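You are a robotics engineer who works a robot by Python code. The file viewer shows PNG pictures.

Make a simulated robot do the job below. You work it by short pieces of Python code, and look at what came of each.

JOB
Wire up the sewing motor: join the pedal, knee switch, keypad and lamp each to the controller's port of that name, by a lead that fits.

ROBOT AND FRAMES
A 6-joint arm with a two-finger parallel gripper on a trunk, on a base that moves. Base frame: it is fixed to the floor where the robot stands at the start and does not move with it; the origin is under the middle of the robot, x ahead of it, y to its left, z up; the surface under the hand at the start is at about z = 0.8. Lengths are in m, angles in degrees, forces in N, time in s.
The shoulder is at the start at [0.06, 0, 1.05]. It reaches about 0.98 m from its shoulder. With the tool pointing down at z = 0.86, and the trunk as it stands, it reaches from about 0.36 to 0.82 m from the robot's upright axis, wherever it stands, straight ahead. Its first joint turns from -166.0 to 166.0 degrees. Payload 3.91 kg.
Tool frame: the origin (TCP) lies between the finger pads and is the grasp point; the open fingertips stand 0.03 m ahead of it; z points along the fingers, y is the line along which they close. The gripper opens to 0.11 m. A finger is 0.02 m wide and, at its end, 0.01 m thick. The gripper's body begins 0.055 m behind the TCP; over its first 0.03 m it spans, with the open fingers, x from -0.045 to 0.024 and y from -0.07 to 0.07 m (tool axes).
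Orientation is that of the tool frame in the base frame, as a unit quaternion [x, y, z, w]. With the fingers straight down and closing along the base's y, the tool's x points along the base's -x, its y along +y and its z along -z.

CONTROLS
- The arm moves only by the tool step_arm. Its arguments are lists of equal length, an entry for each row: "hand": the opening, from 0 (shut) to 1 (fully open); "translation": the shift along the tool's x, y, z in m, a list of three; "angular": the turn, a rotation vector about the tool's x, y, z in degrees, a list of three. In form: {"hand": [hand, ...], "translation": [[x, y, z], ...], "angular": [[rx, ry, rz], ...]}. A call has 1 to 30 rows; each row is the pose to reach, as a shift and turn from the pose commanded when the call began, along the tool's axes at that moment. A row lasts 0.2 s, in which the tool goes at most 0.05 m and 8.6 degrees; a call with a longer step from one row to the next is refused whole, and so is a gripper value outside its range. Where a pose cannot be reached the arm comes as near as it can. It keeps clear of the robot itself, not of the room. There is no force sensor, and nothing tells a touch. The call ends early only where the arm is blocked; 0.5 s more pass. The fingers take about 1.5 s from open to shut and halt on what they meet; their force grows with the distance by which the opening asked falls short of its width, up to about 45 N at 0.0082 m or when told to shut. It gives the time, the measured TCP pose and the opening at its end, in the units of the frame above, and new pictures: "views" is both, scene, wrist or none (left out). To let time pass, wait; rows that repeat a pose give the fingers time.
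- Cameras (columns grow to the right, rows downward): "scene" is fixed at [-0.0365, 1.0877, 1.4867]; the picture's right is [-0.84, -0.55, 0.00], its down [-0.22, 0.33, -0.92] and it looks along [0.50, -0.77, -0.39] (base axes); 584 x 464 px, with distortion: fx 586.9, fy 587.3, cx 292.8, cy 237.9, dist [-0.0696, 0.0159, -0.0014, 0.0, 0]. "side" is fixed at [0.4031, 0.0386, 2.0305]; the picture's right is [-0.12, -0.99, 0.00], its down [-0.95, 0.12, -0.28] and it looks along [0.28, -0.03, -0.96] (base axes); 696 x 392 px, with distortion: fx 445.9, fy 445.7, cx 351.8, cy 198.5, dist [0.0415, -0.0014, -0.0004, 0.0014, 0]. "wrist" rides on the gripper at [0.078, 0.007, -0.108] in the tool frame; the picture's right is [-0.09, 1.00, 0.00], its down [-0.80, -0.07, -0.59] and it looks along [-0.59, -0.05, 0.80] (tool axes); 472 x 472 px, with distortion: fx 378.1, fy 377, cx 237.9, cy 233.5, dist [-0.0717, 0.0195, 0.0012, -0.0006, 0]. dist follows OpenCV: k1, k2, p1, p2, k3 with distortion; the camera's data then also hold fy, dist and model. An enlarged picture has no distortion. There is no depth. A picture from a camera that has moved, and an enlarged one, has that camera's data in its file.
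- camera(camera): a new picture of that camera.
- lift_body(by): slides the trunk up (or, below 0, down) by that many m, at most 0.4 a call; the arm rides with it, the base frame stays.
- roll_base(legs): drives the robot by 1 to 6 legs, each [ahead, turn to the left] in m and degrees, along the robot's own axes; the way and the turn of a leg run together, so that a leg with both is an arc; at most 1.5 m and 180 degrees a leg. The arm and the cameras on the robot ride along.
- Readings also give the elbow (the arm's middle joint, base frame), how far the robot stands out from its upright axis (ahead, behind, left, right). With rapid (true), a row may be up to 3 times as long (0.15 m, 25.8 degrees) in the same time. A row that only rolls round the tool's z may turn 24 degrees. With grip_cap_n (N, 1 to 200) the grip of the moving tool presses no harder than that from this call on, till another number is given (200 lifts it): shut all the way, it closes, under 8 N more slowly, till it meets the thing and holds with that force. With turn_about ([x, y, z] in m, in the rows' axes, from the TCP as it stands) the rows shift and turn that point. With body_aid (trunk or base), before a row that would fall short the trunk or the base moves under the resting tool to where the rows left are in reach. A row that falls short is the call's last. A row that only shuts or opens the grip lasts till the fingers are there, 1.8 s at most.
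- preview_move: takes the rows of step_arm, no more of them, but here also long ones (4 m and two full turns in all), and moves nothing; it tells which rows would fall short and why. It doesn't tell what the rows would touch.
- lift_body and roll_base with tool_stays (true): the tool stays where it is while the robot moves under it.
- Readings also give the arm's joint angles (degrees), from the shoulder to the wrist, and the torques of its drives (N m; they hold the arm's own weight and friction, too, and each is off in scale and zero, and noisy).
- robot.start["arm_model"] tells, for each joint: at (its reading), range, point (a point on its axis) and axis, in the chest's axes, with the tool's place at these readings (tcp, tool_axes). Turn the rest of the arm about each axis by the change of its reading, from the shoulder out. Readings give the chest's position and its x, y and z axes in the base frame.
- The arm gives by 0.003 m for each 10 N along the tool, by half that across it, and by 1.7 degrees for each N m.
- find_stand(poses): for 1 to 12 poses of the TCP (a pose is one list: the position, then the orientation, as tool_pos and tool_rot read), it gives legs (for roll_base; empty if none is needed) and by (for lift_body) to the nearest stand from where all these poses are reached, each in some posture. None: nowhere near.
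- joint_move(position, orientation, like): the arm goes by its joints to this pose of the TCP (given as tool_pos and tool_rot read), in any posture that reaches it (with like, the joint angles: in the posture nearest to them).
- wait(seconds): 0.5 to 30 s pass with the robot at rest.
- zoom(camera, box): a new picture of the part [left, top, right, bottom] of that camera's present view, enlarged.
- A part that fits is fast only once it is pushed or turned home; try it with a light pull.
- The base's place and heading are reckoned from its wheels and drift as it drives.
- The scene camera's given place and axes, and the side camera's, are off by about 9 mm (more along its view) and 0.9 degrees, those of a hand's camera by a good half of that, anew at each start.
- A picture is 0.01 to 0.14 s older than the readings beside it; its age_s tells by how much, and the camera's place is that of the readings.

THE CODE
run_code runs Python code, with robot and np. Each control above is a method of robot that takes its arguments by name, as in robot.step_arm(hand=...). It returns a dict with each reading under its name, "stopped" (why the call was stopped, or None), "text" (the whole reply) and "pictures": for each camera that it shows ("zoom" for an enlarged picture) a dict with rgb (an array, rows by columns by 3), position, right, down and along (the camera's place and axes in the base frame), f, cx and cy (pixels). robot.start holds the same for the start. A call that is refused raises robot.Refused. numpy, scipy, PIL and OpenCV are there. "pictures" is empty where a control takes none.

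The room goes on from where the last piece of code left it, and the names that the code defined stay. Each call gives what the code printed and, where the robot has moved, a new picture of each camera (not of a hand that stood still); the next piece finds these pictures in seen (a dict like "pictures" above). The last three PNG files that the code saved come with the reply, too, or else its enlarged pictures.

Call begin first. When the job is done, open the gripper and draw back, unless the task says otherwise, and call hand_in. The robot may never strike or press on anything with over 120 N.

Request:
begin()

```text
The code runs in /workdir/runs/start0.
time_s: 0.0
tool_pos: [0.3835, -0.1917, 1.2567]
tool_rot: [0.0, 1.0, 0.0, 0.0]
opening: 0.11
joint angles: [30.8, -4.7, 0.0, 99.1, 0.0, 85.6, -30.8]
joint torques: [0.03, -8.91, 0.72, -7.05, -0.03, 0.09, -0.06]
elbow: [0.0647, -0.0015, 1.4513]
trunk travel left (down, up): [-0.475, 0.135]
robot x, y, heading: [-0.0008, 0.001, 0.2]
stands out: [0.437, 0.26, 0.263, 0.263]
chest position: [0.0008, 0.0, 1.0497]
chest axes: [[1.0, 0.0, 0.0], [0.0, 1.0, 0.0], [0.0, 0.0, 1.0]]
at 0 s; pictures: scene, wrist, side
```

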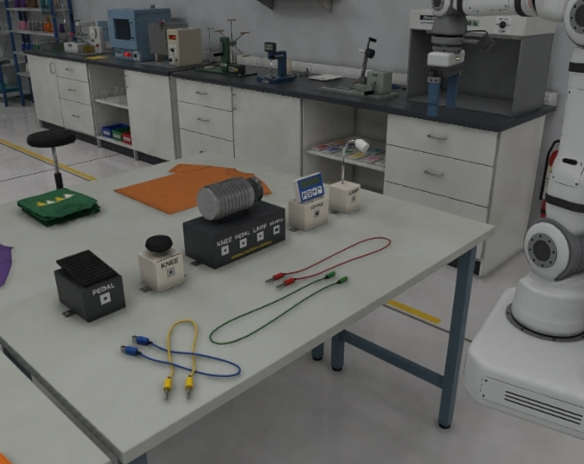

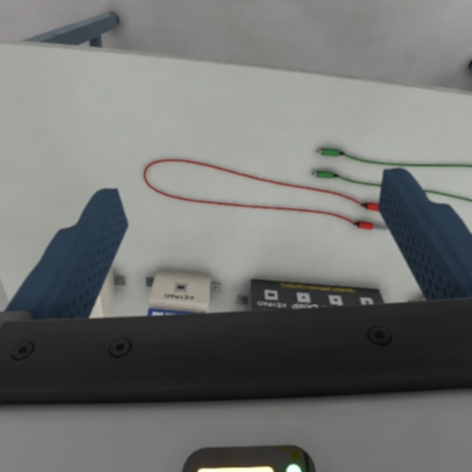

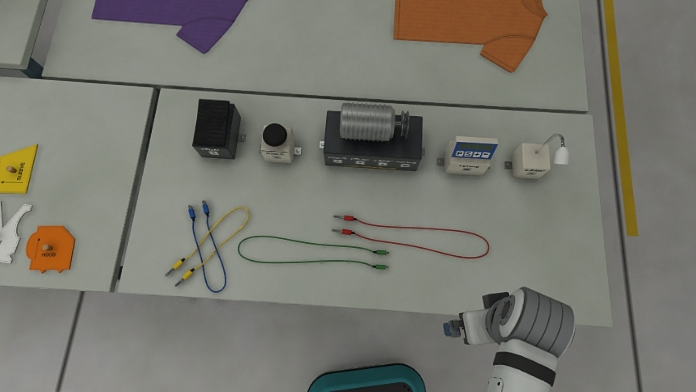

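```python
print(robot.start.keys())
print(robot.start['arm_model'])
from PIL import Image
def sv(p,name):
    Image.fromarray(np.asarray(p['rgb']).astype(np.uint8)).save(name)
r=robot.zoom(camera='scene',box=[180,165,300,275]); sv(r['pictures']['zoom'],'a.png')
r=robot.zoom(camera='scene',box=[50,220,200,330]); sv(r['pictures']['zoom'],'b.png')
r=robot.zoom(camera='scene',box=[275,130,385,240]); sv(r['pictures']['zoom'],'c.png')
print({k:v for k,v in r['pictures']['zoom'].items() if k!='rgb'}, r['pictures']['zoom']['rgb'].shape)
print(r['text'])
```

```text
dict_keys(['stopped', 'text', 'time_s', 'tool_pos', 'tool_rot', 'opening', 'joint angles', 'joint torques', 'elbow', 'trunk travel left (down, up)', 'robot x, y, heading', 'stands out', 'chest position', 'chest axes', 'pictures', 'arm_model'])
{'at': [30.84, -4.7, 0.0, 99.06, 0.0, 85.64, -30.84], 'range': [[-164.0, 164.0], [-84.0, 118.0], [0.0, 0.0], [2.0, 147.0], [-164.0, 164.0], [-115.0, 115.0], [-172.0, 172.0]], 'point': [[0.06, 0.0, -0.1598], [0.06, 0.0, 0.0002], [0.0515, 0.005, 0.1198], [0.0642, -0.0025, 0.4019], [0.168, -0.0645, 0.4306], [0.3834, -0.1932, 0.4115], [0.3834, -0.1932, 0.3415]], 'axis': [[0.0, 0.0, -1.0], [0.5127, 0.8586, 0.0], [0.0, 0.0, 0.0], [0.5127, 0.8586, 0.0], [0.8561, -0.5112, -0.076], [0.5127, 0.8586, 0.0], [0.0001, -0.0001, -1.0]], 'slides': [False, False, False, False, False, False, False], 'tcp': [0.3834, -0.1932, 0.2065], 'tool_axes': [[-1.0, 0.0, -0.0001], [0.0, 1.0, -0.0001], [0.0001, -0.0001, -1.0]]}
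{'position': array([-0.0365,  1.0877,  1.4867]), 'right': array([-0.8365, -0.548 ,  0.    ]), 'down': array([-0.2153,  0.3287, -0.9196]), 'along': array([ 0.5039, -0.7692, -0.3929]), 'f': 2458.9, 'cx': 135.4, 'cy': 453.1, 'age_s': 0.075} (462, 584, 3)
4.19 times; it has an f, cx and cy of its own
at 0 s; pictures: a.png, b.png, c.png
```

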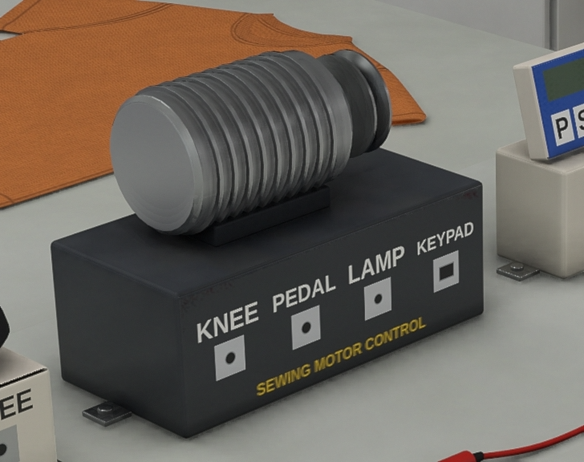

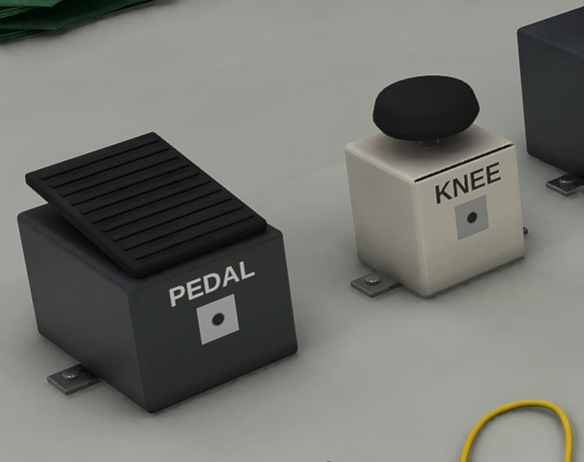

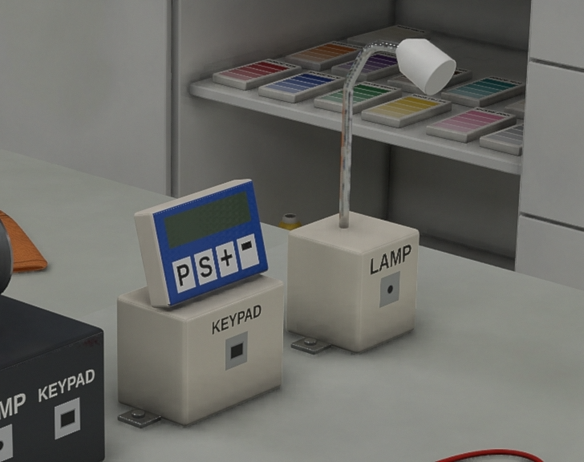

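```python
r=robot.zoom(camera='side',box=[150,190,270,300]); sv(r['pictures']['zoom'],'a.png')
r=robot.zoom(camera='side',box=[310,200,410,285]); sv(r['pictures']['zoom'],'b.png')
r=robot.zoom(camera='scene',box=[110,310,250,420]); sv(r['pictures']['zoom'],'c.png')
```

```text
at 0 s; pictures: a.png, b.png, c.png
```

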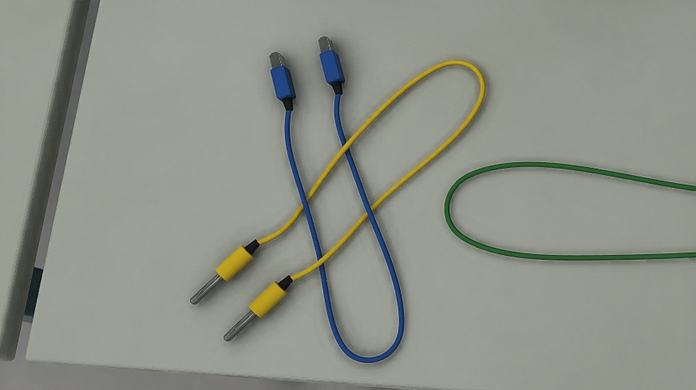

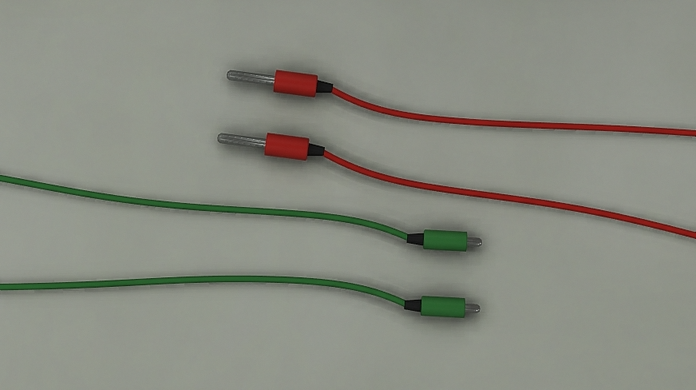

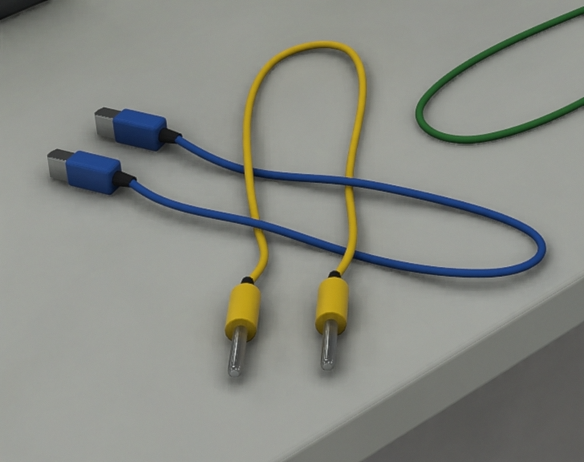

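```python
r=robot.zoom(camera='scene',box=[215,210,290,265]); sv(r['pictures']['zoom'],'a.png')
r=robot.zoom(camera='scene',box=[260,255,360,300]); sv(r['pictures']['zoom'],'b.png')
r=robot.zoom(camera='wrist',box=[300,130,400,240]); sv(r['pictures']['zoom'],'c.png')
```

```text
at 0 s; pictures: a.png, b.png, c.png
```

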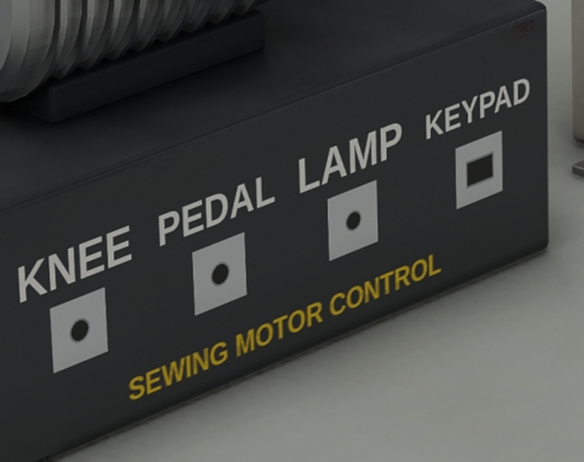

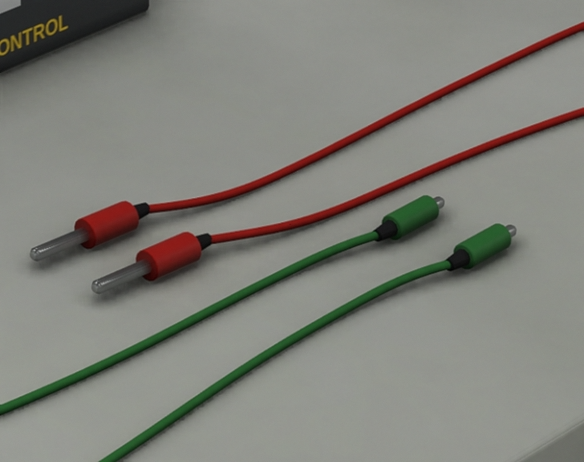

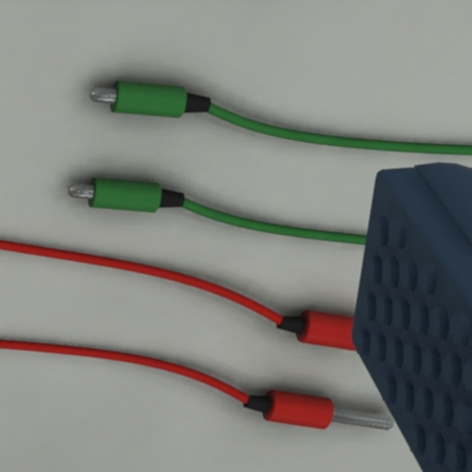

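```python
import cv2
from scipy.spatial.transform import Rotation as Rot
np.set_printoptions(precision=4,suppress=True,linewidth=150)
S=robot.start['pictures']
for k in S: print(k,{a:b for a,b in S[k].items() if a!='rgb'})
def ray(p,u,v):
    f=p['f']; fy=p.get('fy',f)
    if 'dist' in p and p['dist'] is not None:
        K=np.array([[f,0,p['cx']],[0,fy,p['cy']],[0,0,1.]])
        x,y=cv2.undistortPoints(np.array([[[u,v]]],float),K,np.array(p['dist'],float))[0,0]
    else:
        x,y=(u-p['cx'])/f,(v-p['cy'])/fy
    d=x*np.array(p['right'])+y*np.array(p['down'])+np.array(p['along'])
    return np.array(p['position'],float),d/np.linalg.norm(d)
def onz(p,u,v,z=0.8):
    o,d=ray(p,u,v); return o+d*(z-o[2])/d[2]
def tri(rs):
    A=np.zeros((3,3));b=np.zeros(3)
    for o,d in rs:
        M=np.eye(3)-np.outer(d,d);A+=M;b+=M@o
    x=np.linalg.solve(A,b)
    return x,[round(float(np.linalg.norm(np.cross(x-o,d))),4) for o,d in rs]
def proj(p,X):
    X=np.atleast_2d(X)-np.array(p['position'])
    c=np.stack([X@np.array(p['right']),X@np.array(p['down']),X@np.array(p['along'])],1)
    f=p['f']; fy=p.get('fy',f)
    K=np.array([[f,0,p['cx']],[0,fy,p['cy']],[0,0,1.]])
    D=np.array(p['dist'],float) if p.get('dist') is not None else np.zeros(5)
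    return cv2.projectPoints(c,np.zeros(3),np.zeros(3),K,D)[0][:,0]
sc,sd,wr=S['scene'],S['side'],S['wrist']
for n,a,b in [('ped',(105,298),(213,152)),('knee',(171,271),(277,156)),('cK',(225,250),(338,160)),('cKey',(276,230),(404,165)),('key',(316,213),(467,170)),('lamp',(355,199),(534,174)),
  ('y1',(168,383),(178,264)),('y2',(190,382),(186,275)),('b1',(131,351),(192,213)),('b2',(143,340),(206,209)),('r1',(279,276),(349,218)),('r2',(289,281),(347,232)),('g1',(330,275),(381,252)),('g2',(342,280),(380,267))]:
    print(n,*tri([ray(sc,*a),ray(sd,*b)]))
for q in [(118,292),(611,326),(160,88),(592,113)]: print(q,onz(sd,*q))
```

```text
scene {'position': array([-0.0365,  1.0877,  1.4867]), 'right': array([-0.8365, -0.548 ,  0.    ]), 'down': array([-0.2153,  0.3287, -0.9196]), 'along': array([ 0.5039, -0.7692, -0.3929]), 'f': 586.9, 'cx': 292.8, 'cy': 237.9, 'fy': 587.3, 'dist': array([-0.0696,  0.0159, -0.0014,  0.    ,  0.    ]), 'model': 'radial', 'age_s': 0.075}
wrist {'position': array([ 0.3059, -0.1866,  1.3657]), 'right': array([0.0887, 0.996 , 0.0009]), 'down': array([ 0.8008, -0.0719,  0.5946]), 'along': array([ 0.5923, -0.052 , -0.804 ]), 'f': 378.1, 'cx': 237.9, 'cy': 233.5, 'fy': 377.0, 'dist': array([-0.0717,  0.0195,  0.0012, -0.0006,  0.    ]), 'model': 'radial', 'age_s': 0.069}
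side {'position': array([0.4031, 0.0386, 2.0305]), 'right': array([-0.1217, -0.9926,  0.    ]), 'down': array([-0.9531,  0.1168, -0.2791]), 'along': array([ 0.277 , -0.034 , -0.9603]), 'f': 445.9, 'cx': 351.8, 'cy': 198.5, 'fy': 445.7, 'dist': array([ 0.0415, -0.0014, -0.0004,  0.0014,  0.    ]), 'model': 'radial', 'age_s': 0.079}
ped [0.9259 0.3697 0.8594] [0.0027, 0.0027]
knee [0.8934 0.1931 0.8612] [0.0046, 0.0046]
cK [0.8624 0.0249 0.8605] [0.006, 0.006]
cKey [ 0.8255 -0.1556  0.8627] [0.0073, 0.0073]
key [ 0.7918 -0.3231  0.867 ] [0.0114, 0.0114]
lamp [ 0.7567 -0.5026  0.866 ] [0.0099, 0.0099]
y1 [0.6279 0.4828 0.827 ] [0.0029, 0.0029]
y2 [0.5948 0.4608 0.8296] [0.0023, 0.0023]
b1 [0.7667 0.4447 0.8225] [0.0032, 0.0032]
b2 [0.7731 0.4054 0.8248] [0.0035, 0.0035]
r1 [0.7011 0.0134 0.8257] [0.0061, 0.0061]
r2 [0.663  0.0241 0.8271] [0.0071, 0.0071]
g1 [ 0.597  -0.0613  0.826 ] [0.007, 0.007]
g2 [ 0.5575 -0.0527  0.8269] [0.0075, 0.0075]
(118, 292) [0.5751 0.6493 0.8   ]
(611, 326) [ 0.3315 -0.6336  0.8   ]
(160, 88) [1.18   0.5365 0.8   ]
(592, 113) [ 0.9353 -0.7513  0.8   ]
at 0 s; pictures: none, as the robot has not moved
```

```python
r=robot.roll_base(legs=[[0,35],[0.13,0],[0,-46]])
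print(r['text'])
```

```text
time_s: 5.8
tool_pos: [0.4506, -0.1761, 1.2549]
tool_rot: [0.089, 0.996, 0.0, -0.002]
opening: 0.11
joint angles: [30.9, -4.6, 0.0, 98.9, -0.1, 85.8, -30.9]
joint torques: [0.2, -8.64, 0.25, -7.06, 0.01, 0.07, -0.05]
elbow: [0.1693, 0.0692, 1.4541]
trunk travel left (down, up): [-0.475, 0.135]
robot x, y, heading: [0.1059, 0.0827, -10.4]
stands out: [0.437, 0.26, 0.263, 0.264]
chest position: [0.1069, 0.0823, 1.0503]
chest axes: [[0.9841, -0.1775, 0.0002], [0.1775, 0.9841, 0.0001], [-0.0002, -0.0001, 1.0]]
at 6 s; pictures: scene, wrist, side
```

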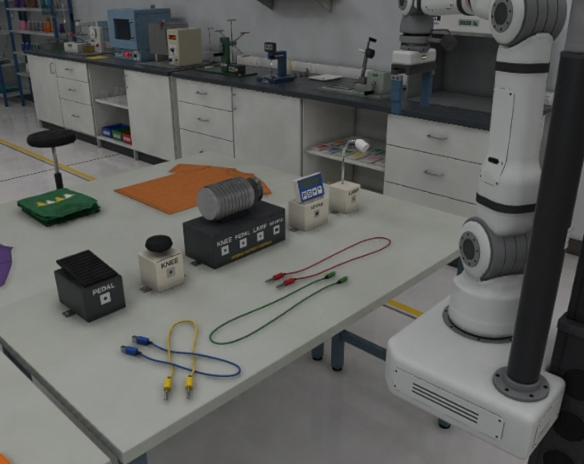

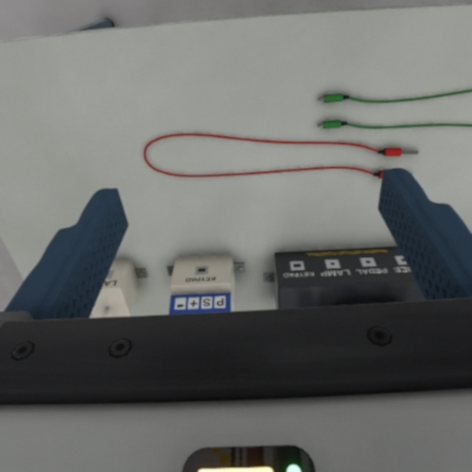

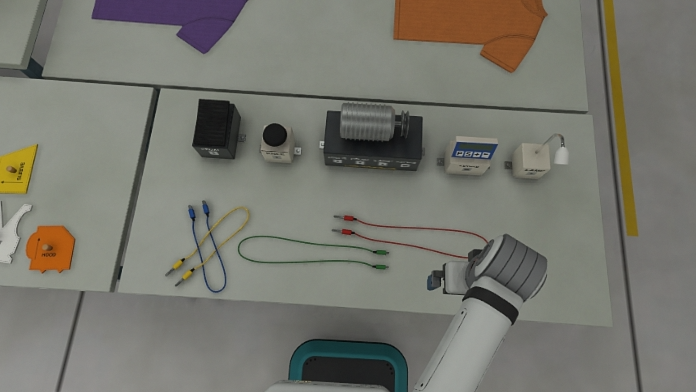

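```python
import time, pickle
PSI=-11.0
def fl(psi):
    a=np.radians(psi); return np.array([np.cos(a),np.sin(a),0]),np.array([-np.sin(a),np.cos(a),0])
UP=np.array([0,0,1.])
E1,E2=fl(PSI)
def T(d,l,z): return d*E1+l*E2+z*UP
def iT(p): p=np.asarray(p); return np.array([p@E1,p@E2,p[2]])
def Rt(psi,th,roll=0):
    f,l=fl(psi); t=np.radians(th)
    z=np.sin(t)*f-np.cos(t)*UP; y=l; x=np.cross(y,z)
    R=np.stack([x,y,z],1)
    if roll: R=Rot.from_rotvec(f*np.radians(roll)).as_matrix()@R
    return R
st={}
def upd(r):
    if 'tool_pos' in r:
        st['p']=np.array(r['tool_pos'],float); st['R']=Rot.from_quat(r['tool_rot']).as_matrix(); st['r']=r
    return r
upd(r); st['hand']=1.0
st['cp']=st['p'].copy(); st['cR']=st['R'].copy()
def rows_for(p0,R0,way,step=0.04,astep=7.0):
    out=[];pa,Ra=p0,R0
    for pb,Rb in way:
        rv=Rot.from_matrix(Ra.T@Rb).as_rotvec()
        n=max(1,int(np.ceil(max(np.linalg.norm(pb-pa)/step,np.degrees(np.linalg.norm(rv))/astep)-1e-9)))
        for i in range(1,n+1):
            out.append((pa+(pb-pa)*i/n,Ra@Rot.from_rotvec(rv*i/n).as_matrix()))
        pa,Ra=pb,Rb
    return out
def rel(p0,R0,rows):
    return [list(map(float,R0.T@(p-p0))) for p,R in rows],[list(map(float,np.degrees(Rot.from_matrix(R0.T@R).as_rotvec()))) for p,R in rows]
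def path(way,hand=None,step=0.04,astep=7.0,quiet=False,**kw):
    if hand is not None: st['hand']=hand
    way=[(np.array(p,float),R) for p,R in way]
    rows=rows_for(st['cp'],st['cR'],way,step,astep)
    for i in range(0,len(rows),30):
        ch=rows[i:i+30]
        t,a=rel(st['cp'],st['cR'],ch)
        r=upd(robot.step_arm(hand=[st['hand']]*len(ch),translation=t,angular=a,**kw))
        if r['stopped']:
            print('STOPPED',r['stopped']); print(r['text'])
            st['cp']=st['p'].copy(); st['cR']=st['R'].copy()
            raise RuntimeError('stopped')
        st['cp'],st['cR']=ch[-1]
    if not quiet: status()
    return r
def status():
    r=st['r']
    print('t',r['time_s'],'tcp(T)',iT(st['p']),'err mm',1000*iT(st['p']-st['cp']),'rot err',np.degrees(Rot.from_matrix(st['R']@st['cR'].T).as_rotvec()).round(2),'open',r['opening'],'q',r['joint angles'])
def go(p,R=None,**kw): return path([(p,st['cR'] if R is None else R)],**kw)
def grip(h,n=1,**kw):
    st['hand']=h
    r=upd(robot.step_arm(hand=[h]*n,translation=[[0,0,0]]*n,angular=[[0,0,0]]*n,**kw)); status(); return r
def prev(way):
    t,a=rel(st['cp'],st['cR'],[(np.array(p,float),R) for p,R in way])
    print(robot.preview_move(hand=[st['hand']]*len(t),translation=t,angular=a)['text'])
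shots={}
def shot(name,cam='wrist',box=None,save=None):
    if box is None:
        r=robot.camera(camera=cam); p=r['pictures'][cam]
    else:
        r=robot.zoom(camera=cam,box=[float(b) for b in box]); p=r['pictures']['zoom']
    p=dict(p); p['tp']=st['p'].copy(); p['tR']=st['R'].copy(); p['cam']=cam; p['cp']=st['cp'].copy(); p['cR']=st['cR'].copy()
    shots[name]=p
    if save: sv(p,save)
    return p
prev([(T(0.66,0.09,1.0),Rt(PSI,25))])
go(T(0.66,0.09,1.0),Rt(PSI,25))
p=shot('v0'); print({k:v for k,v in p.items() if k!='rgb'})
```

```text
every row is in reach
t 8.3 tcp(T) [0.6602 0.0896 1.0021] err mm [ 0.2291 -0.3757  2.1   ] rot err [ 0.14 -0.07 -0.25] open 0.11 q [2.4, 14.9, 0.0, 121.1, 2.1, 19.1, -3.4]
{'position': array([ 0.5517, -0.0094,  1.068 ]), 'right': array([0.2721, 0.9615, 0.0375]), 'down': array([ 0.4525, -0.1621,  0.8769]), 'along': array([ 0.8493, -0.2216, -0.4792]), 'f': 378.1, 'cx': 237.9, 'cy': 233.5, 'fy': 377.0, 'dist': array([-0.0717,  0.0195,  0.0012, -0.0006,  0.    ]), 'model': 'radial', 'age_s': 0.092, 'tp': array([ 0.6652, -0.038 ,  1.0021]), 'tR': array([[-0.8884,  0.1951,  0.4156],
       [ 0.1778,  0.9808, -0.0803],
       [-0.4233,  0.0026, -0.906 ]]), 'cam': 'wrist', 'cp': array([ 0.665 , -0.0376,  1.    ]), 'cR': array([[-0.8897,  0.1908,  0.4149],
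       [ 0.1729,  0.9816, -0.0806],
       [-0.4226, -0.    , -0.9063]])}
at 8 s; pictures: scene, wrist, side
```

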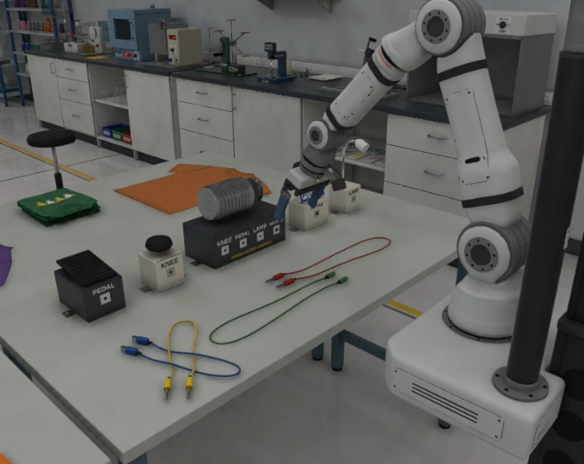

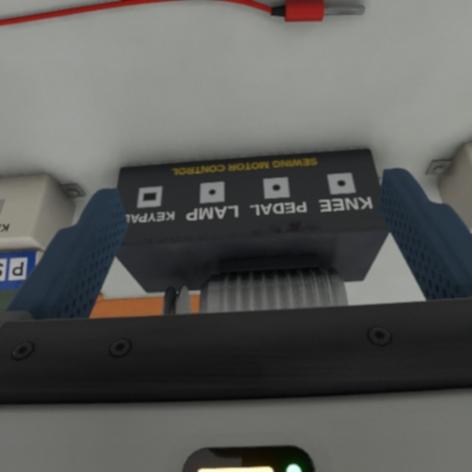

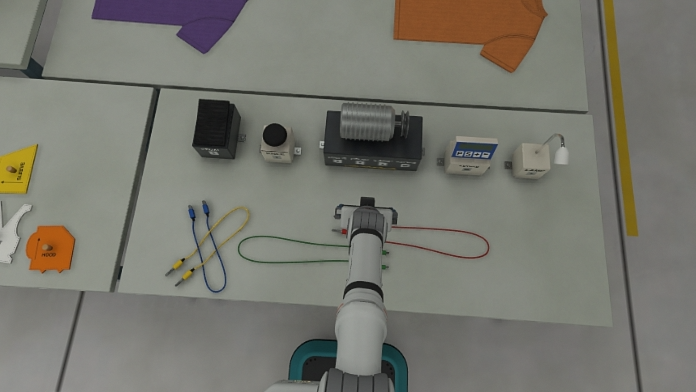

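```python
r=upd(robot.lift_body(by=-0.13,tool_stays=True)); print(r['text']); status()
go(T(0.74,0.095,0.93),Rt(PSI,20))
p=shot('c0',save='a.png')
p=shot('c0z',box=[100,120,400,300],save='b.png')
p=shot('s0',cam='scene',box=[200,140,340,280],save='c.png')
```

```text
time_s: 10.9
tool_pos: [0.665, -0.0381, 1.0022]
tool_rot: [0.095, 0.972, -0.02, 0.216]
opening: 0.11
joint angles: [2.4, 5.2, 0.0, 110.6, 1.2, 39.1, -2.3]
joint torques: [-0.17, -11.76, 0.25, -7.14, 0.05, -0.51, -0.1]
elbow: [0.2398, 0.0561, 1.3185]
trunk travel left (down, up): [-0.345, 0.265]
robot x, y, heading: [0.1058, 0.0827, -10.4]
stands out: [0.593, 0.26, 0.263, 0.263]
chest position: [0.1072, 0.0817, 0.9216]
chest axes: [[0.9841, -0.1777, 0.0], [0.1777, 0.9841, 0.0], [0.0, 0.0, 1.0]]
t 10.9 tcp(T) [0.6601 0.0895 1.0022] err mm [ 0.0519 -0.512   2.2   ] rot err [ 0.11 -0.07 -0.14] open 0.11 q [2.4, 5.2, 0.0, 110.6, 1.2, 39.1, -2.3]
t 11.9 tcp(T) [0.7389 0.0933 0.9309] err mm [-1.1269 -1.7022  0.9   ] rot err [-0.01 -0.02 -0.19] open 0.11 q [1.6, 21.5, 0.0, 99.1, 0.4, 39.2, -1.0]
at 12 s; pictures: scene, wrist, side, a.png, b.png, c.png
```

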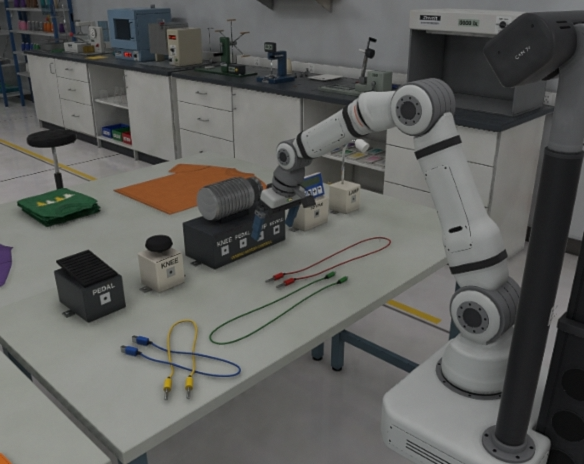

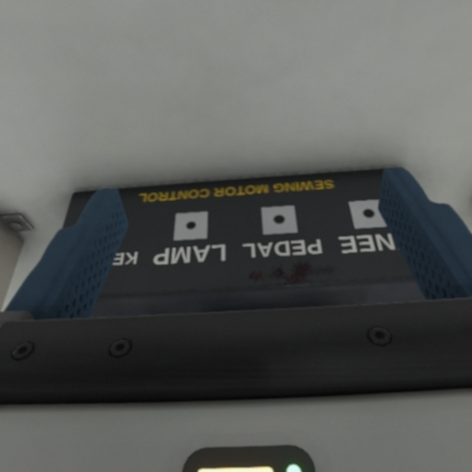

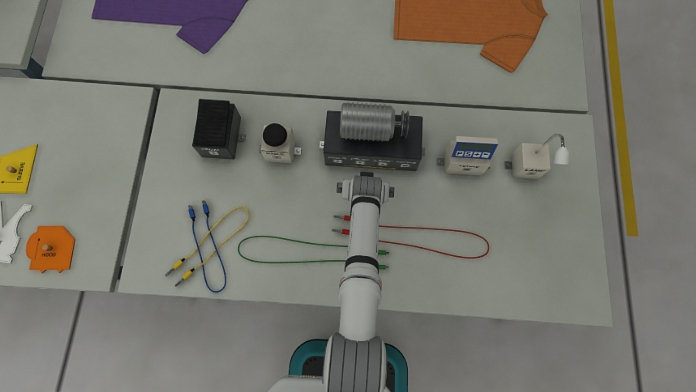

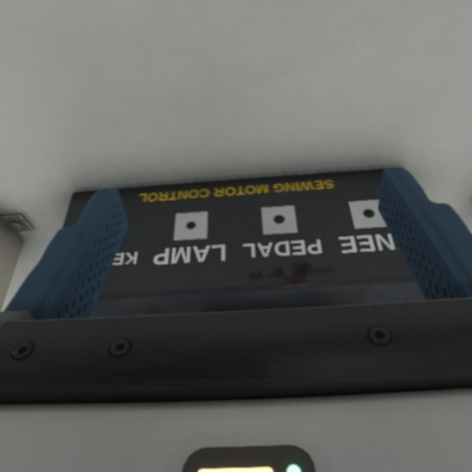

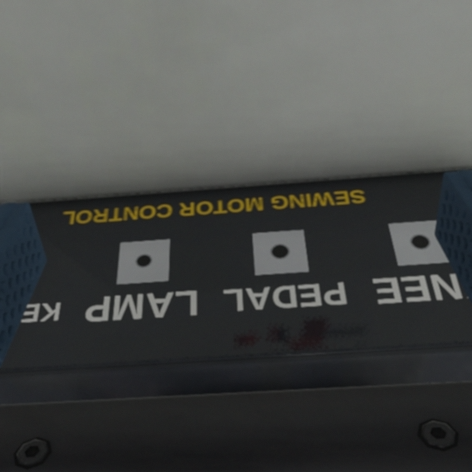

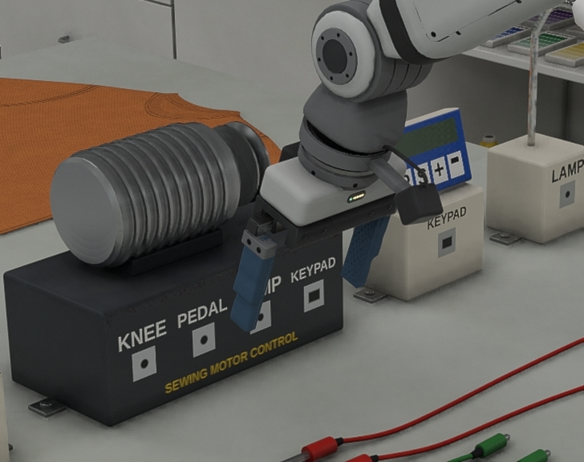

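```python
from scipy import ndimage as ndi
from scipy.optimize import least_squares
for nm,uv0,uv1 in [('cL',(212,192),(191,225)),('cP',(276,187),(279,219)),('cK',(342,183),(369,213))]:
    x,e=tri([ray(shots['v0'],*uv0),ray(shots['c0'],*uv1)]); print(nm,iT(x),e)
for nm,uv0,uv1 in [('cL',(332,263),(191,225)),('cP',(368,262),(279,219))]:
    pass
p=shot('t',box=[240,180,320,260],save='a.png'); print(p['rgb'].shape,p['f'],p['cx'],p['cy'])
p=shot('t2',box=[150,185,230,265],save='b.png')
```

```text
cL [0.8586 0.0513 0.8437] [0.0011, 0.0011]
cP [0.9367 0.1222 0.7887] [0.001, 0.001]
cK [0.8534 0.1818 0.8483] [0.0014, 0.0014]
(472, 472, 3) 2214.2 -12.0 316.0
at 12 s; pictures: a.png, b.png
```

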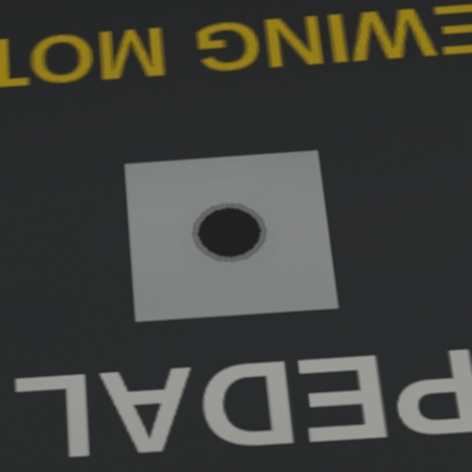

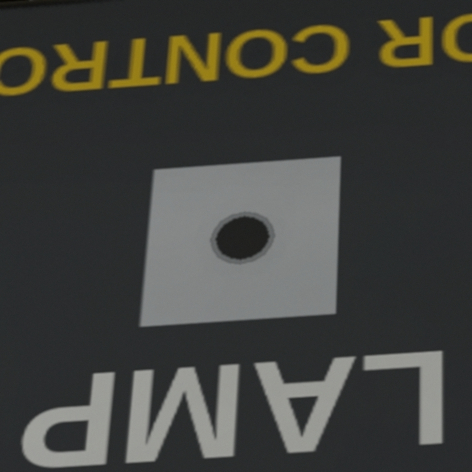

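```python
def gray(p): return np.asarray(p['rgb'],float).mean(2)
def edge_pts(g,a,b,w=6,n=25,lo=0.12,hi=0.88,sign=0):
    a=np.array(a,float);b=np.array(b,float);d=(b-a)/np.linalg.norm(b-a);nn=np.array([-d[1],d[0]])
    s=np.arange(-w,w+0.01,0.25);pts=[]
    for t in np.linspace(lo,hi,n):
        c=a+(b-a)*t
        prof=0
        for k in (-2,-1,0,1,2):
            xy=c[None]+s[:,None]*nn+k*d
            prof=prof+ndi.map_coordinates(g,[xy[:,1],xy[:,0]],order=1,mode='nearest')/5
        gr=ndi.gaussian_filter1d(prof,4,order=1,mode='nearest')
        gr=np.abs(gr) if sign==0 else sign*gr
        i=gr.argmax()
        if 1<i<len(s)-2:
            m=np.clip(gr-0.5*gr[i],0,None); m[np.abs(s-s[i])>2.5]=0
            if m.sum()>0: pts.append(c+nn*(m*s).sum()/m.sum())
    return np.array(pts)
def fitline(P):
    k=np.ones(len(P),bool)
    for it in range(4):
        c=P[k].mean(0);u,s_,vt=np.linalg.svd(P[k]-c);n=vt[1];e=(P-c)@n
        k=np.abs(e)<max(0.3,2.5*np.median(np.abs(e))*1.48)
    return n,n@c,float(np.sqrt(np.mean(e[k]**2)))
def refine_quad(g,Q,w=6):
    L=[fitline(edge_pts(g,Q[i],Q[(i+1)%4],w)) for i in range(4)]
    return np.array([np.linalg.solve(np.array([L[i-1][0],L[i][0]]),np.array([L[i-1][1],L[i][1]])) for i in range(4)]),max(l[2] for l in L)
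def find_plate(p,guess=None):
    g=ndi.gaussian_filter(gray(p),1.0); H,W=g.shape
    guess=np.array([W/2,H/2]) if guess is None else np.array(guess)
    best=None
    lo=np.percentile(g,0.2)
    for thr in (lo+15,lo+25,lo+35,lo+50):
        lab,n=ndi.label(g<thr)
        for i,sl in enumerate(ndi.find_objects(lab)):
            m=lab==i+1;A=m.sum()
            if A<150 or A>25000 or sl[0].start==0 or sl[1].start==0 or sl[0].stop==H or sl[1].stop==W: continue
            c=np.array(ndi.center_of_mass(m))[::-1]
            cs=cv2.findContours(m.astype(np.uint8),cv2.RETR_EXTERNAL,cv2.CHAIN_APPROX_NONE)[0][0]
            if A/max(1,cv2.contourArea(cv2.convexHull(cs)))<0.93: continue
            dd=np.linalg.norm(c-guess)
            rad=np.sqrt(A/np.pi)
            dt=ndi.distance_transform_edt(~m)
            ring=(dt>0.45*rad)&(dt<0.7*rad)
            if g[ring].std()>9: continue
            if best is None or dd<best[0]-3: best=(dd,c,m,ring,dt,rad)
    if best is None: return None
    dd,c,m,ring,dt,rad=best
    rgb=ndi.gaussian_filter(np.asarray(p['rgb'],float),(1.2,1.2,0))
    col=np.median(rgb[ring],0)
    for tol in (22,16,12,9,7,30):
        mk=(np.linalg.norm(rgb-col,axis=2)<tol)|(dt<0.7*rad)
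        mk=ndi.binary_opening(mk,iterations=3)
        lab,n=ndi.label(mk); mk=ndi.binary_fill_holes(lab==lab[int(c[1]),int(c[0])])
        cs=cv2.findContours(mk.astype(np.uint8),cv2.RETR_EXTERNAL,cv2.CHAIN_APPROX_NONE)[0][0]
        hull=cv2.convexHull(cs); Q=cv2.approxPolyDP(hull,0.04*cv2.arcLength(hull,True),True)[:,0].astype(float)
        if len(Q)!=4 or mk.sum()/cv2.contourArea(Q.astype(np.float32))<0.93 or mk.sum()<2.5*m.sum(): continue
        try:
            Q,e=refine_quad(gray(p),Q,8); Q,e=refine_quad(gray(p),Q,4)
        except Exception as ex: continue
        h=np.c_[Q,np.ones(4)]; x=np.cross(np.cross(h[0],h[2]),np.cross(h[1],h[3])); x=x[:2]/x[2]
        if np.linalg.norm(x-c)<3 and e<0.6: return dict(Q=Q,c=c,x=x,e=e,A=m.sum())
    return dict(Q=None,c=c,x=c,e=9,A=m.sum())
for k in ('t','t2'): print(find_plate(shots[k]))
def wristcam(pos=None,R=None):
    pos=st['p'] if pos is None else pos; R=st['R'] if R is None else R
    w=dict(S['wrist']); w.pop('rgb')
    w['position']=pos+R@HE_p
    M=R@HE_R; w['right'],w['down'],w['along']=M[:,0],M[:,1],M[:,2]
    return w
c0=shots['c0']; HE_p=c0['tR'].T@(c0['position']-c0['tp']); HE_R=c0['tR'].T@np.stack([c0['right'],c0['down'],c0['along']],1)
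u,_,vt=np.linalg.svd(HE_R); HE_R=u@vt
print(HE_p,HE_R)
HE_p0,HE_R0=HE_p.copy(),HE_R.copy()
def zoom_at(name,X,cam='wrist',half=40,save=None):
    c=wristcam() if cam=='wrist' else S[cam]
    u,v=proj(c,X)[0]
    H,W=S[cam]['rgb'].shape[:2]
    hv=half*H/W
    u=np.clip(u,half,W-half); v=np.clip(v,hv,H-hv)
    return shot(name,cam,[u-half,v-hv,u+half,v+hv],save)
go(T(0.70,0.02,0.93),Rt(PSI+22,20)); shot('c1',save='a.png')
x,e=tri([ray(shots['v0'],276,187),ray(shots['c0'],279,219)])
```

```text
{'Q': array([[317.4402, 149.6612],
       [338.2982, 307.9604],
       [134.7637, 321.469 ],
       [123.8094, 163.4765]]), 'c': array([228.9534, 231.9716]), 'x': array([228.0735, 233.7108]), 'e': 0.020672834390232212, 'A': np.int64(2146)}
{'Q': array([[340.4665, 155.8022],
       [335.472 , 313.4736],
       [139.1422, 326.4786],
       [153.3318, 169.0138]]), 'c': array([242.0782, 237.4528]), 'x': array([241.9636, 239.3098]), 'e': 0.02156158458511224, 'A': np.int64(1471)}
[ 0.0786  0.0079 -0.108 ] [[-0.0855 -0.7996 -0.5944]
 [ 0.9963 -0.0676 -0.0522]
 [ 0.0016 -0.5967  0.8025]]
t 13.1 tcp(T) [0.6996 0.0202 0.93  ] err mm [-0.3933  0.1617  0.    ] rot err [ 0.17 -0.35  0.09] open 0.11 q [13.5, 18.4, 0.0, 103.8, 17.3, 42.2, -46.1]
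at 13 s; pictures: scene, wrist, side, a.png
```

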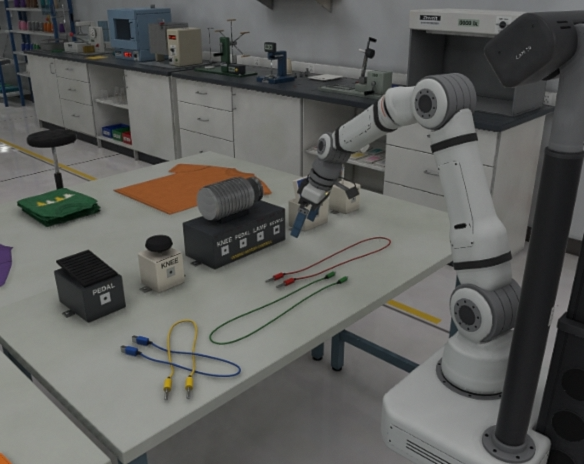

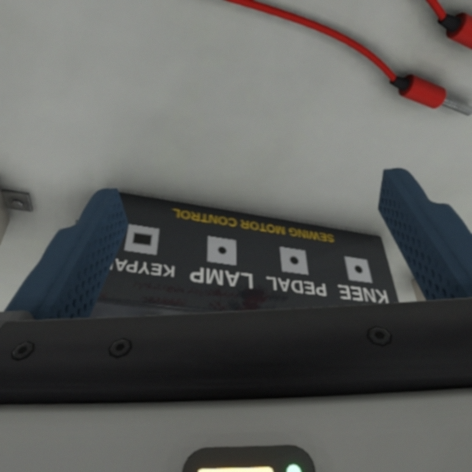

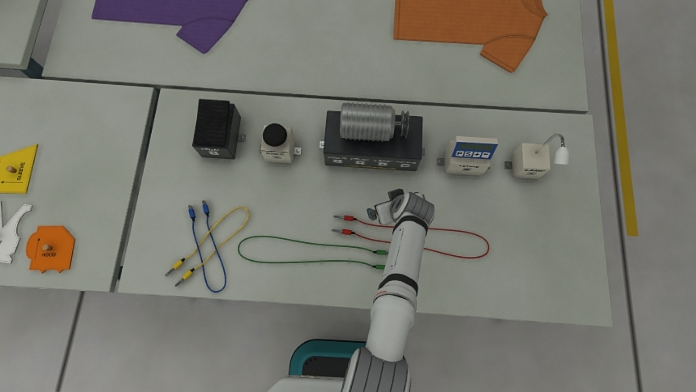

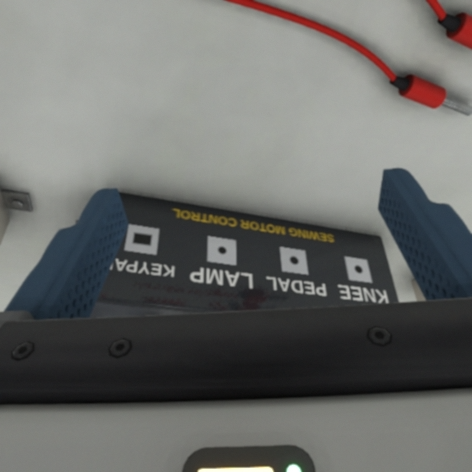

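```python
P={}
for nm,uv0,uv1 in [('cL',(212,192),(221,250)),('cP',(276,187),(294,260)),('cK',(342,183),(358,269)),('cY',(149,196),(142,238))]:
    x,e=tri([ray(shots['v0'],*uv0),ray(shots['c1'],*uv1)]); print(nm,iT(x),e); P[nm]=x
obs=[]; views=[]
def order_corners(p,Q,X):
    # corners in order (+l,+z),(-l,+z),(-l,-z),(+l,-z)
    M=proj(p,np.array([X+0.011*(a*E2+b*UP) for a,b in ((1,1),(-1,1),(-1,-1),(1,-1))])); M=M-M.mean(0)+Q.mean(0)
    return np.array([Q[np.linalg.norm(Q-m,axis=1).argmin()] for m in M])
def norm_xy(p,Q): return (np.atleast_2d(Q)-[p['cx'],p['cy']])/p['f']
def look(names,tag=''):
    vi=len(views); views.append(dict(p=st['p'].copy(),R=st['R'].copy(),cp=st['cp'].copy(),cR=st['cR'].copy(),q=st['r']['joint angles']))
    ok=[]
    for nm in names:
        u,v=proj(wristcam(),P[nm])[0]
        if not(30<u<442 and 30<v<300): continue
        p=zoom_at('tmp_'+nm,P[nm],half=42)
        f=find_plate(p,proj(p,P[nm])[0])
        if f and f['Q'] is not None and np.linalg.norm(f['x']-proj(p,P[nm])[0])<130:
            Q=order_corners(p,f['Q'],P[nm]); obs.append((vi,nm,norm_xy(p,Q),norm_xy(p,f['c']))); ok.append(nm)
    print(vi,ok)
C4=['cK','cP','cL','cY']
look(C4)
for d,l,z,ps,th in [(0.70,0.17,0.93,-25,20),(0.72,0.20,0.92,-40,12),(0.66,0.09,0.98,0,12),(0.70,0.09,0.91,0,32),(0.74,0.09,0.92,0,20),(0.72,-0.01,0.94,40,15),(0.68,0.09,1.03,0,15),(0.76,0.05,0.91,0,20),(0.76,0.14,0.91,0,20)]:
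    go(T(d,l,z),Rt(PSI+ps,th)); look(C4)
```

```text
cL [0.846  0.0534 0.852 ] [0.0016, 0.0016]
cP [0.8436 0.116  0.8539] [0.0015, 0.0015]
cK [0.8461 0.1801 0.8533] [0.0015, 0.0015]
cY [ 0.8434 -0.0091  0.8523] [0.0017, 0.0017]
0 ['cK', 'cP', 'cL', 'cY']
t 14.8 tcp(T) [0.7004 0.1693 0.9311] err mm [ 0.3549 -0.6546  1.1   ] rot err [-0.34  0.12 -0.16] open 0.11 q [-10.7, 18.5, 0.0, 103.6, -17.9, 43.0, 48.1]
1 ['cK', 'cP', 'cL', 'cY']
t 15.8 tcp(T) [0.7192 0.1991 0.9209] err mm [-0.7745 -0.9074  0.9   ] rot err [ 0.08  0.12 -0.23] open 0.11 q [-12.3, 25.8, 0.0, 92.6, -11.6, 55.0, 59.5]
2 ['cK', 'cP']
t 17.9 tcp(T) [0.6595 0.0893 0.9819] err mm [-0.518  -0.7247  1.9   ] rot err [0.01 0.12 0.04] open 0.11 q [2.3, 11.4, 0.0, 103.6, 0.5, 53.0, -1.8]
3 ['cK', 'cP', 'cL', 'cY']
t 19.6 tcp(T) [0.7006 0.0902 0.9112] err mm [0.5545 0.2299 1.2   ] rot err [ 0.11 -0.08  0.17] open 0.11 q [2.4, 14.5, 0.0, 116.2, 3.2, 17.3, -4.4]
4 ['cK', 'cP', 'cL']
t 20.5 tcp(T) [0.7405 0.0877 0.9235] err mm [ 0.4706 -2.3003  3.5   ] rot err [0.07 0.08 0.05] open 0.11 q [2.2, 22.2, 0.0, 99.3, 1.0, 38.7, -2.1]
5 ['cP', 'cL']
t 22.4 tcp(T) [ 0.7209 -0.0106  0.9409] err mm [ 0.8759 -0.646   0.9   ] rot err [-0.08  0.02 -0.04] open 0.11 q [16.2, 24.6, 0.0, 91.6, 14.8, 56.0, -62.9]
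6 ['cP', 'cL']
t 24.0 tcp(T) [0.6806 0.0891 1.0312] err mm [ 0.6031 -0.8977  1.2   ] rot err [-0.17  0.01 -0.02] open 0.11 q [2.2, 10.9, 0.0, 96.8, 0.2, 57.2, -1.5]
7 ['cK', 'cP', 'cL', 'cY']
t 25.2 tcp(T) [0.7615 0.0493 0.9114] err mm [ 1.483  -0.6963  1.4   ] rot err [0.19 0.07 0.07] open 0.11 q [6.4, 25.9, 0.0, 95.5, 3.4, 38.9, -8.0]
8 ['cP', 'cL', 'cY']
t 26.2 tcp(T) [0.7597 0.1383 0.91  ] err mm [-0.3302 -1.7073  0.    ] rot err [0.07 0.08 0.05] open 0.11 q [-3.2, 25.6, 0.0, 96.0, -2.1, 38.6, 5.4]
9 ['cK', 'cP']
at 26 s; pictures: scene, wrist, side, 070_zoom.png, 071_zoom.png, 072_zoom.png
```

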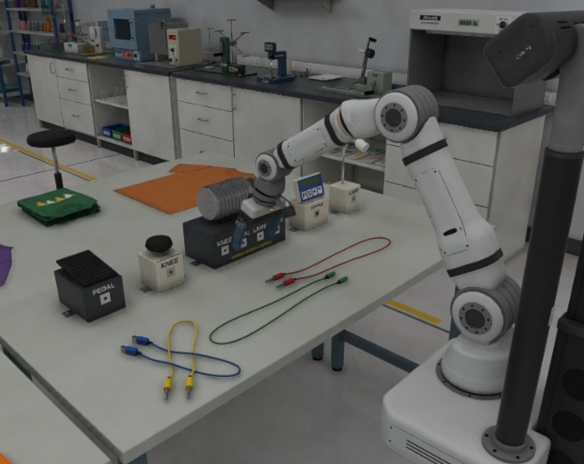

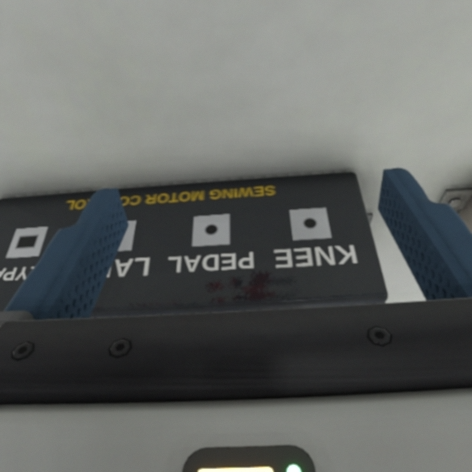

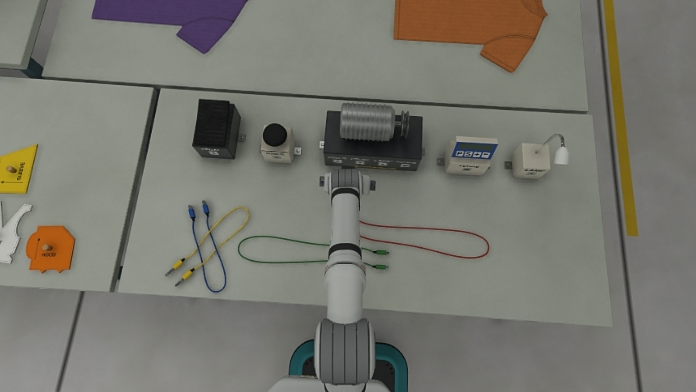

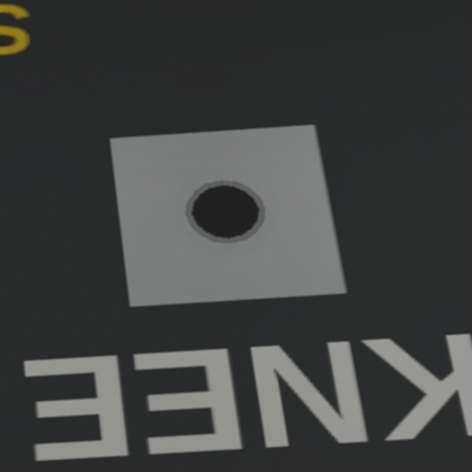

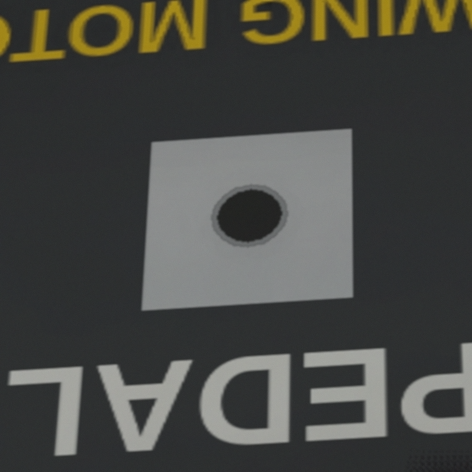

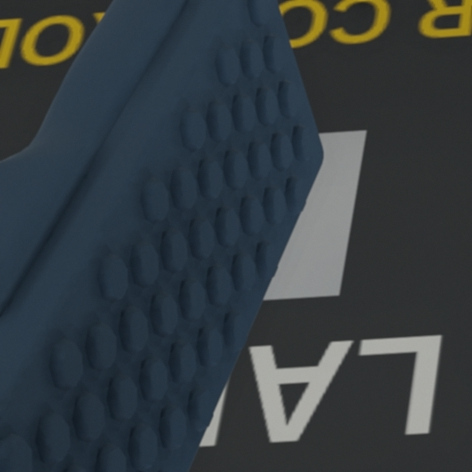

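```python
CS=np.array(((1,1),(-1,1),(-1,-1),(1,-1)),float)
def ba(use='p',sp=0.0007,sr=0.12,verbose=True):
    names=sorted(set(o[1] for o in obs)); other=[n for n in names if n not in C4]
    nv=len(views)
    x0=np.r_[np.zeros(6),iT((P['cP']+P['cL'])/2),0,0.063,0.024,np.concatenate([np.r_[iT(P[n]),0] for n in other]) if other else [],np.zeros(6*nv)]
    no=12+4*len(other)
    def unpack(x):
        hp=HE_p0+x[:3]; hR=HE_R0@Rot.from_rotvec(x[3:6]).as_matrix()
        f,l=fl(PSI+np.degrees(x[9])); D={}
        for n,k in zip(C4,(1.5,0.5,-0.5,-1.5)): D[n]=(T(*x[6:9])+k*x[10]*l,x[9])
        for i,n in enumerate(other): D[n]=(T(*x[12+4*i:15+4*i]),x[15+4*i])
        return hp,hR,D,x[11],x[no:].reshape(nv,6)
    def res(x):
        hp,hR,D,s,dv=unpack(x); out=[]
        Rs=[Rot.from_rotvec(dv[i,3:]).as_matrix()@views[i]['R' if use=='p' else 'cR'] for i in range(nv)]
        for vi,nm,Q,c in obs:
            R=Rs[vi]; pos=views[vi][use]+dv[vi,:3]+R@hp; M=R@hR
            X,a=D[nm]; f,l=fl(PSI+np.degrees(a))
            W=X+s/2*(CS[:,:1]*l+CS[:,1:]*UP)
            cc=(W-pos)@M
            out.append(((cc[:,:2]/cc[:,2:]-Q)*2200/0.3).ravel())
        out.append((dv[:,:3]/sp).ravel()); out.append((dv[:,3:]/np.radians(sr)).ravel())
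        out.append(x[:3]/0.005); out.append(x[3:6]/np.radians(0.6))
        return np.concatenate(out)
    s=least_squares(res,x0,x_scale=1e-3,loss='soft_l1',f_scale=3)
    hp,hR,D,sz,dv=unpack(s.x); r=res(s.x)
    cov=np.linalg.inv(s.jac.T@s.jac); sd_=np.sqrt(np.diag(cov))
    if verbose:
        print(use,'cost',s.cost,'pix rms',0.3*np.sqrt(np.mean(r[:8*len(obs)]**2)),'HE d',1000*s.x[:3],np.degrees(s.x[3:6]),'sd',1000*sd_[:3],np.degrees(sd_[3:6]),'size',sz,'spacing',s.x[10])
        for n in D: print(n,iT(D[n][0]),round(PSI+np.degrees(D[n][1]),2))
        print('dv rms',1000*dv[:,:3].std(0),np.degrees(dv[:,3:].std(0)))
    return hp,hR,D,sz,dv
b1=ba('p'); b2=ba('cp')
print(np.c_[1000*b2[4][:,:3],np.degrees(b2[4][:,3:])].round(2))
```

```text
p cost 98.61206781391425 pix rms 0.24378069638097058 HE d [ 0.2947 -2.902  -2.3579] [ 1.0172 -0.6525 -0.2849] sd [1.4672 1.2893 2.1422] [0.0526 0.1966 0.1407] size 0.02392430529838887 spacing 0.06330731756866939
cK [0.8457 0.1749 0.8466] -11.02
cP [0.8457 0.1116 0.8466] -11.02
cL [0.8457 0.0483 0.8466] -11.02
cY [ 0.8456 -0.015   0.8466] -11.02
dv rms [0.4482 0.5785 0.8456] [0.0935 0.0904 0.1238]
cp cost 104.18902345666869 pix rms 0.2452838860889448 HE d [ 0.0725 -3.1951 -0.2563] [ 1.0314 -0.7393 -0.2058] sd [1.4647 1.2891 2.1159] [0.0551 0.1965 0.1411] size 0.023895899109418545 spacing 0.06323085371627266
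cK [0.8462 0.1749 0.8436] -11.13
cP [0.846  0.1117 0.8436] -11.13
cL [0.8459 0.0484 0.8436] -11.13
cY [ 0.8457 -0.0148  0.8436] -11.13
dv rms [0.3926 0.2833 0.7184] [0.1959 0.1317 0.0885]
[[-0.73 -0.04 -0.26  0.22 -0.26 -0.05]
 [ 0.05 -0.05 -0.81 -0.44  0.08  0.18]
 [-0.53 -0.01  0.37  0.07  0.03 -0.09]
 [ 0.2   0.1   0.58  0.02 -0.03 -0.03]
 [-0.02  0.68  0.78  0.04  0.1   0.07]
 [ 0.58  0.02  0.83 -0.02  0.08  0.06]
 [ 0.13 -0.27  0.75  0.17 -0.02 -0.14]
 [ 0.2   0.06 -0.54 -0.29 -0.09 -0.07]
 [ 0.42  0.03 -1.22  0.13  0.21  0.02]
 [-0.35 -0.5  -0.57  0.06  0.19  0.04]]
at 26 s; pictures: none, as the robot has not moved
```

```python
HE_p,HE_R=b1[0],b1[1]
for n in b1[2]: P[n]=b1[2][n][0]
for n,a,b in [('lamphead',(362,146),(562,156)),('lamp',(355,199),(534,174)),('key',(316,213),(467,170)),('keytop',(310,175),(476,140)),('knee',(171,271),(277,156)),('ped',(105,298),(213,152)),('cK',(225,250),(338,160))]:
    x,e=tri([ray(sc,*a),ray(sd,*b)]); print(n,iT(x),e)
P['K']=T(0.845,0.350,0.8466); P['P']=T(0.845,0.53,0.8466); P['Y']=T(0.845,-0.185,0.8466); P['L']=T(0.845,-0.37,0.8466)
go(T(0.72,0.30,0.93),Rt(PSI+10,20)); look(['K','cK']); shot('k0',save='a.png')
go(T(0.74,0.42,0.92),Rt(PSI-20,20)); look(['K'])
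go(T(0.73,0.46,0.93),Rt(PSI+20,20)); look(['P'])
go(T(0.74,0.53,0.91),Rt(PSI,20)); look(['P']); shot('p0',save='b.png')
```

```text
lamphead [ 0.8197 -0.3451  1.0425] [0.0082, 0.0082]
lamp [ 0.8387 -0.349   0.866 ] [0.0099, 0.0099]
key [ 0.8389 -0.1661  0.867 ] [0.0114, 0.0114]
keytop [ 0.8736 -0.1653  0.9784] [0.0044, 0.0044]
knee [0.8402 0.36   0.8612] [0.0046, 0.0046]
ped [0.8383 0.5396 0.8594] [0.0027, 0.0027]
cK [0.8418 0.189  0.8605] [0.006, 0.006]
t 27.6 tcp(T) [0.7197 0.3004 0.9323] err mm [-0.3047  0.4444  2.3   ] rot err [-0.16 -0.03 -0.08] open 0.11 q [-19.8, 23.3, 0.0, 96.0, -5.8, 41.0, 14.3]
10 ['K']
t 29.0 tcp(T) [0.7399 0.4204 0.9208] err mm [-0.1223  0.3992  0.8   ] rot err [-0.15  0.08 -0.12] open 0.11 q [-32.5, 36.7, 0.0, 75.7, -19.3, 57.0, 62.4]
11 ['K']
t 30.5 tcp(T) [0.7302 0.4593 0.9312] err mm [ 0.1839 -0.7364  1.2   ] rot err [ 0.06 -0.09 -0.03] open 0.11 q [-32.2, 34.3, 0.0, 78.1, -6.0, 48.1, 16.3]
12 ['P']
t 31.6 tcp(T) [0.7409 0.5295 0.9122] err mm [ 0.8797 -0.5052  2.2   ] rot err [ 0.19 -0.27 -0.15] open 0.11 q [-38.6, 44.7, 0.0, 62.7, -14.8, 57.6, 45.8]
13 ['P']
at 32 s; pictures: scene, wrist, side, a.png, b.png
```

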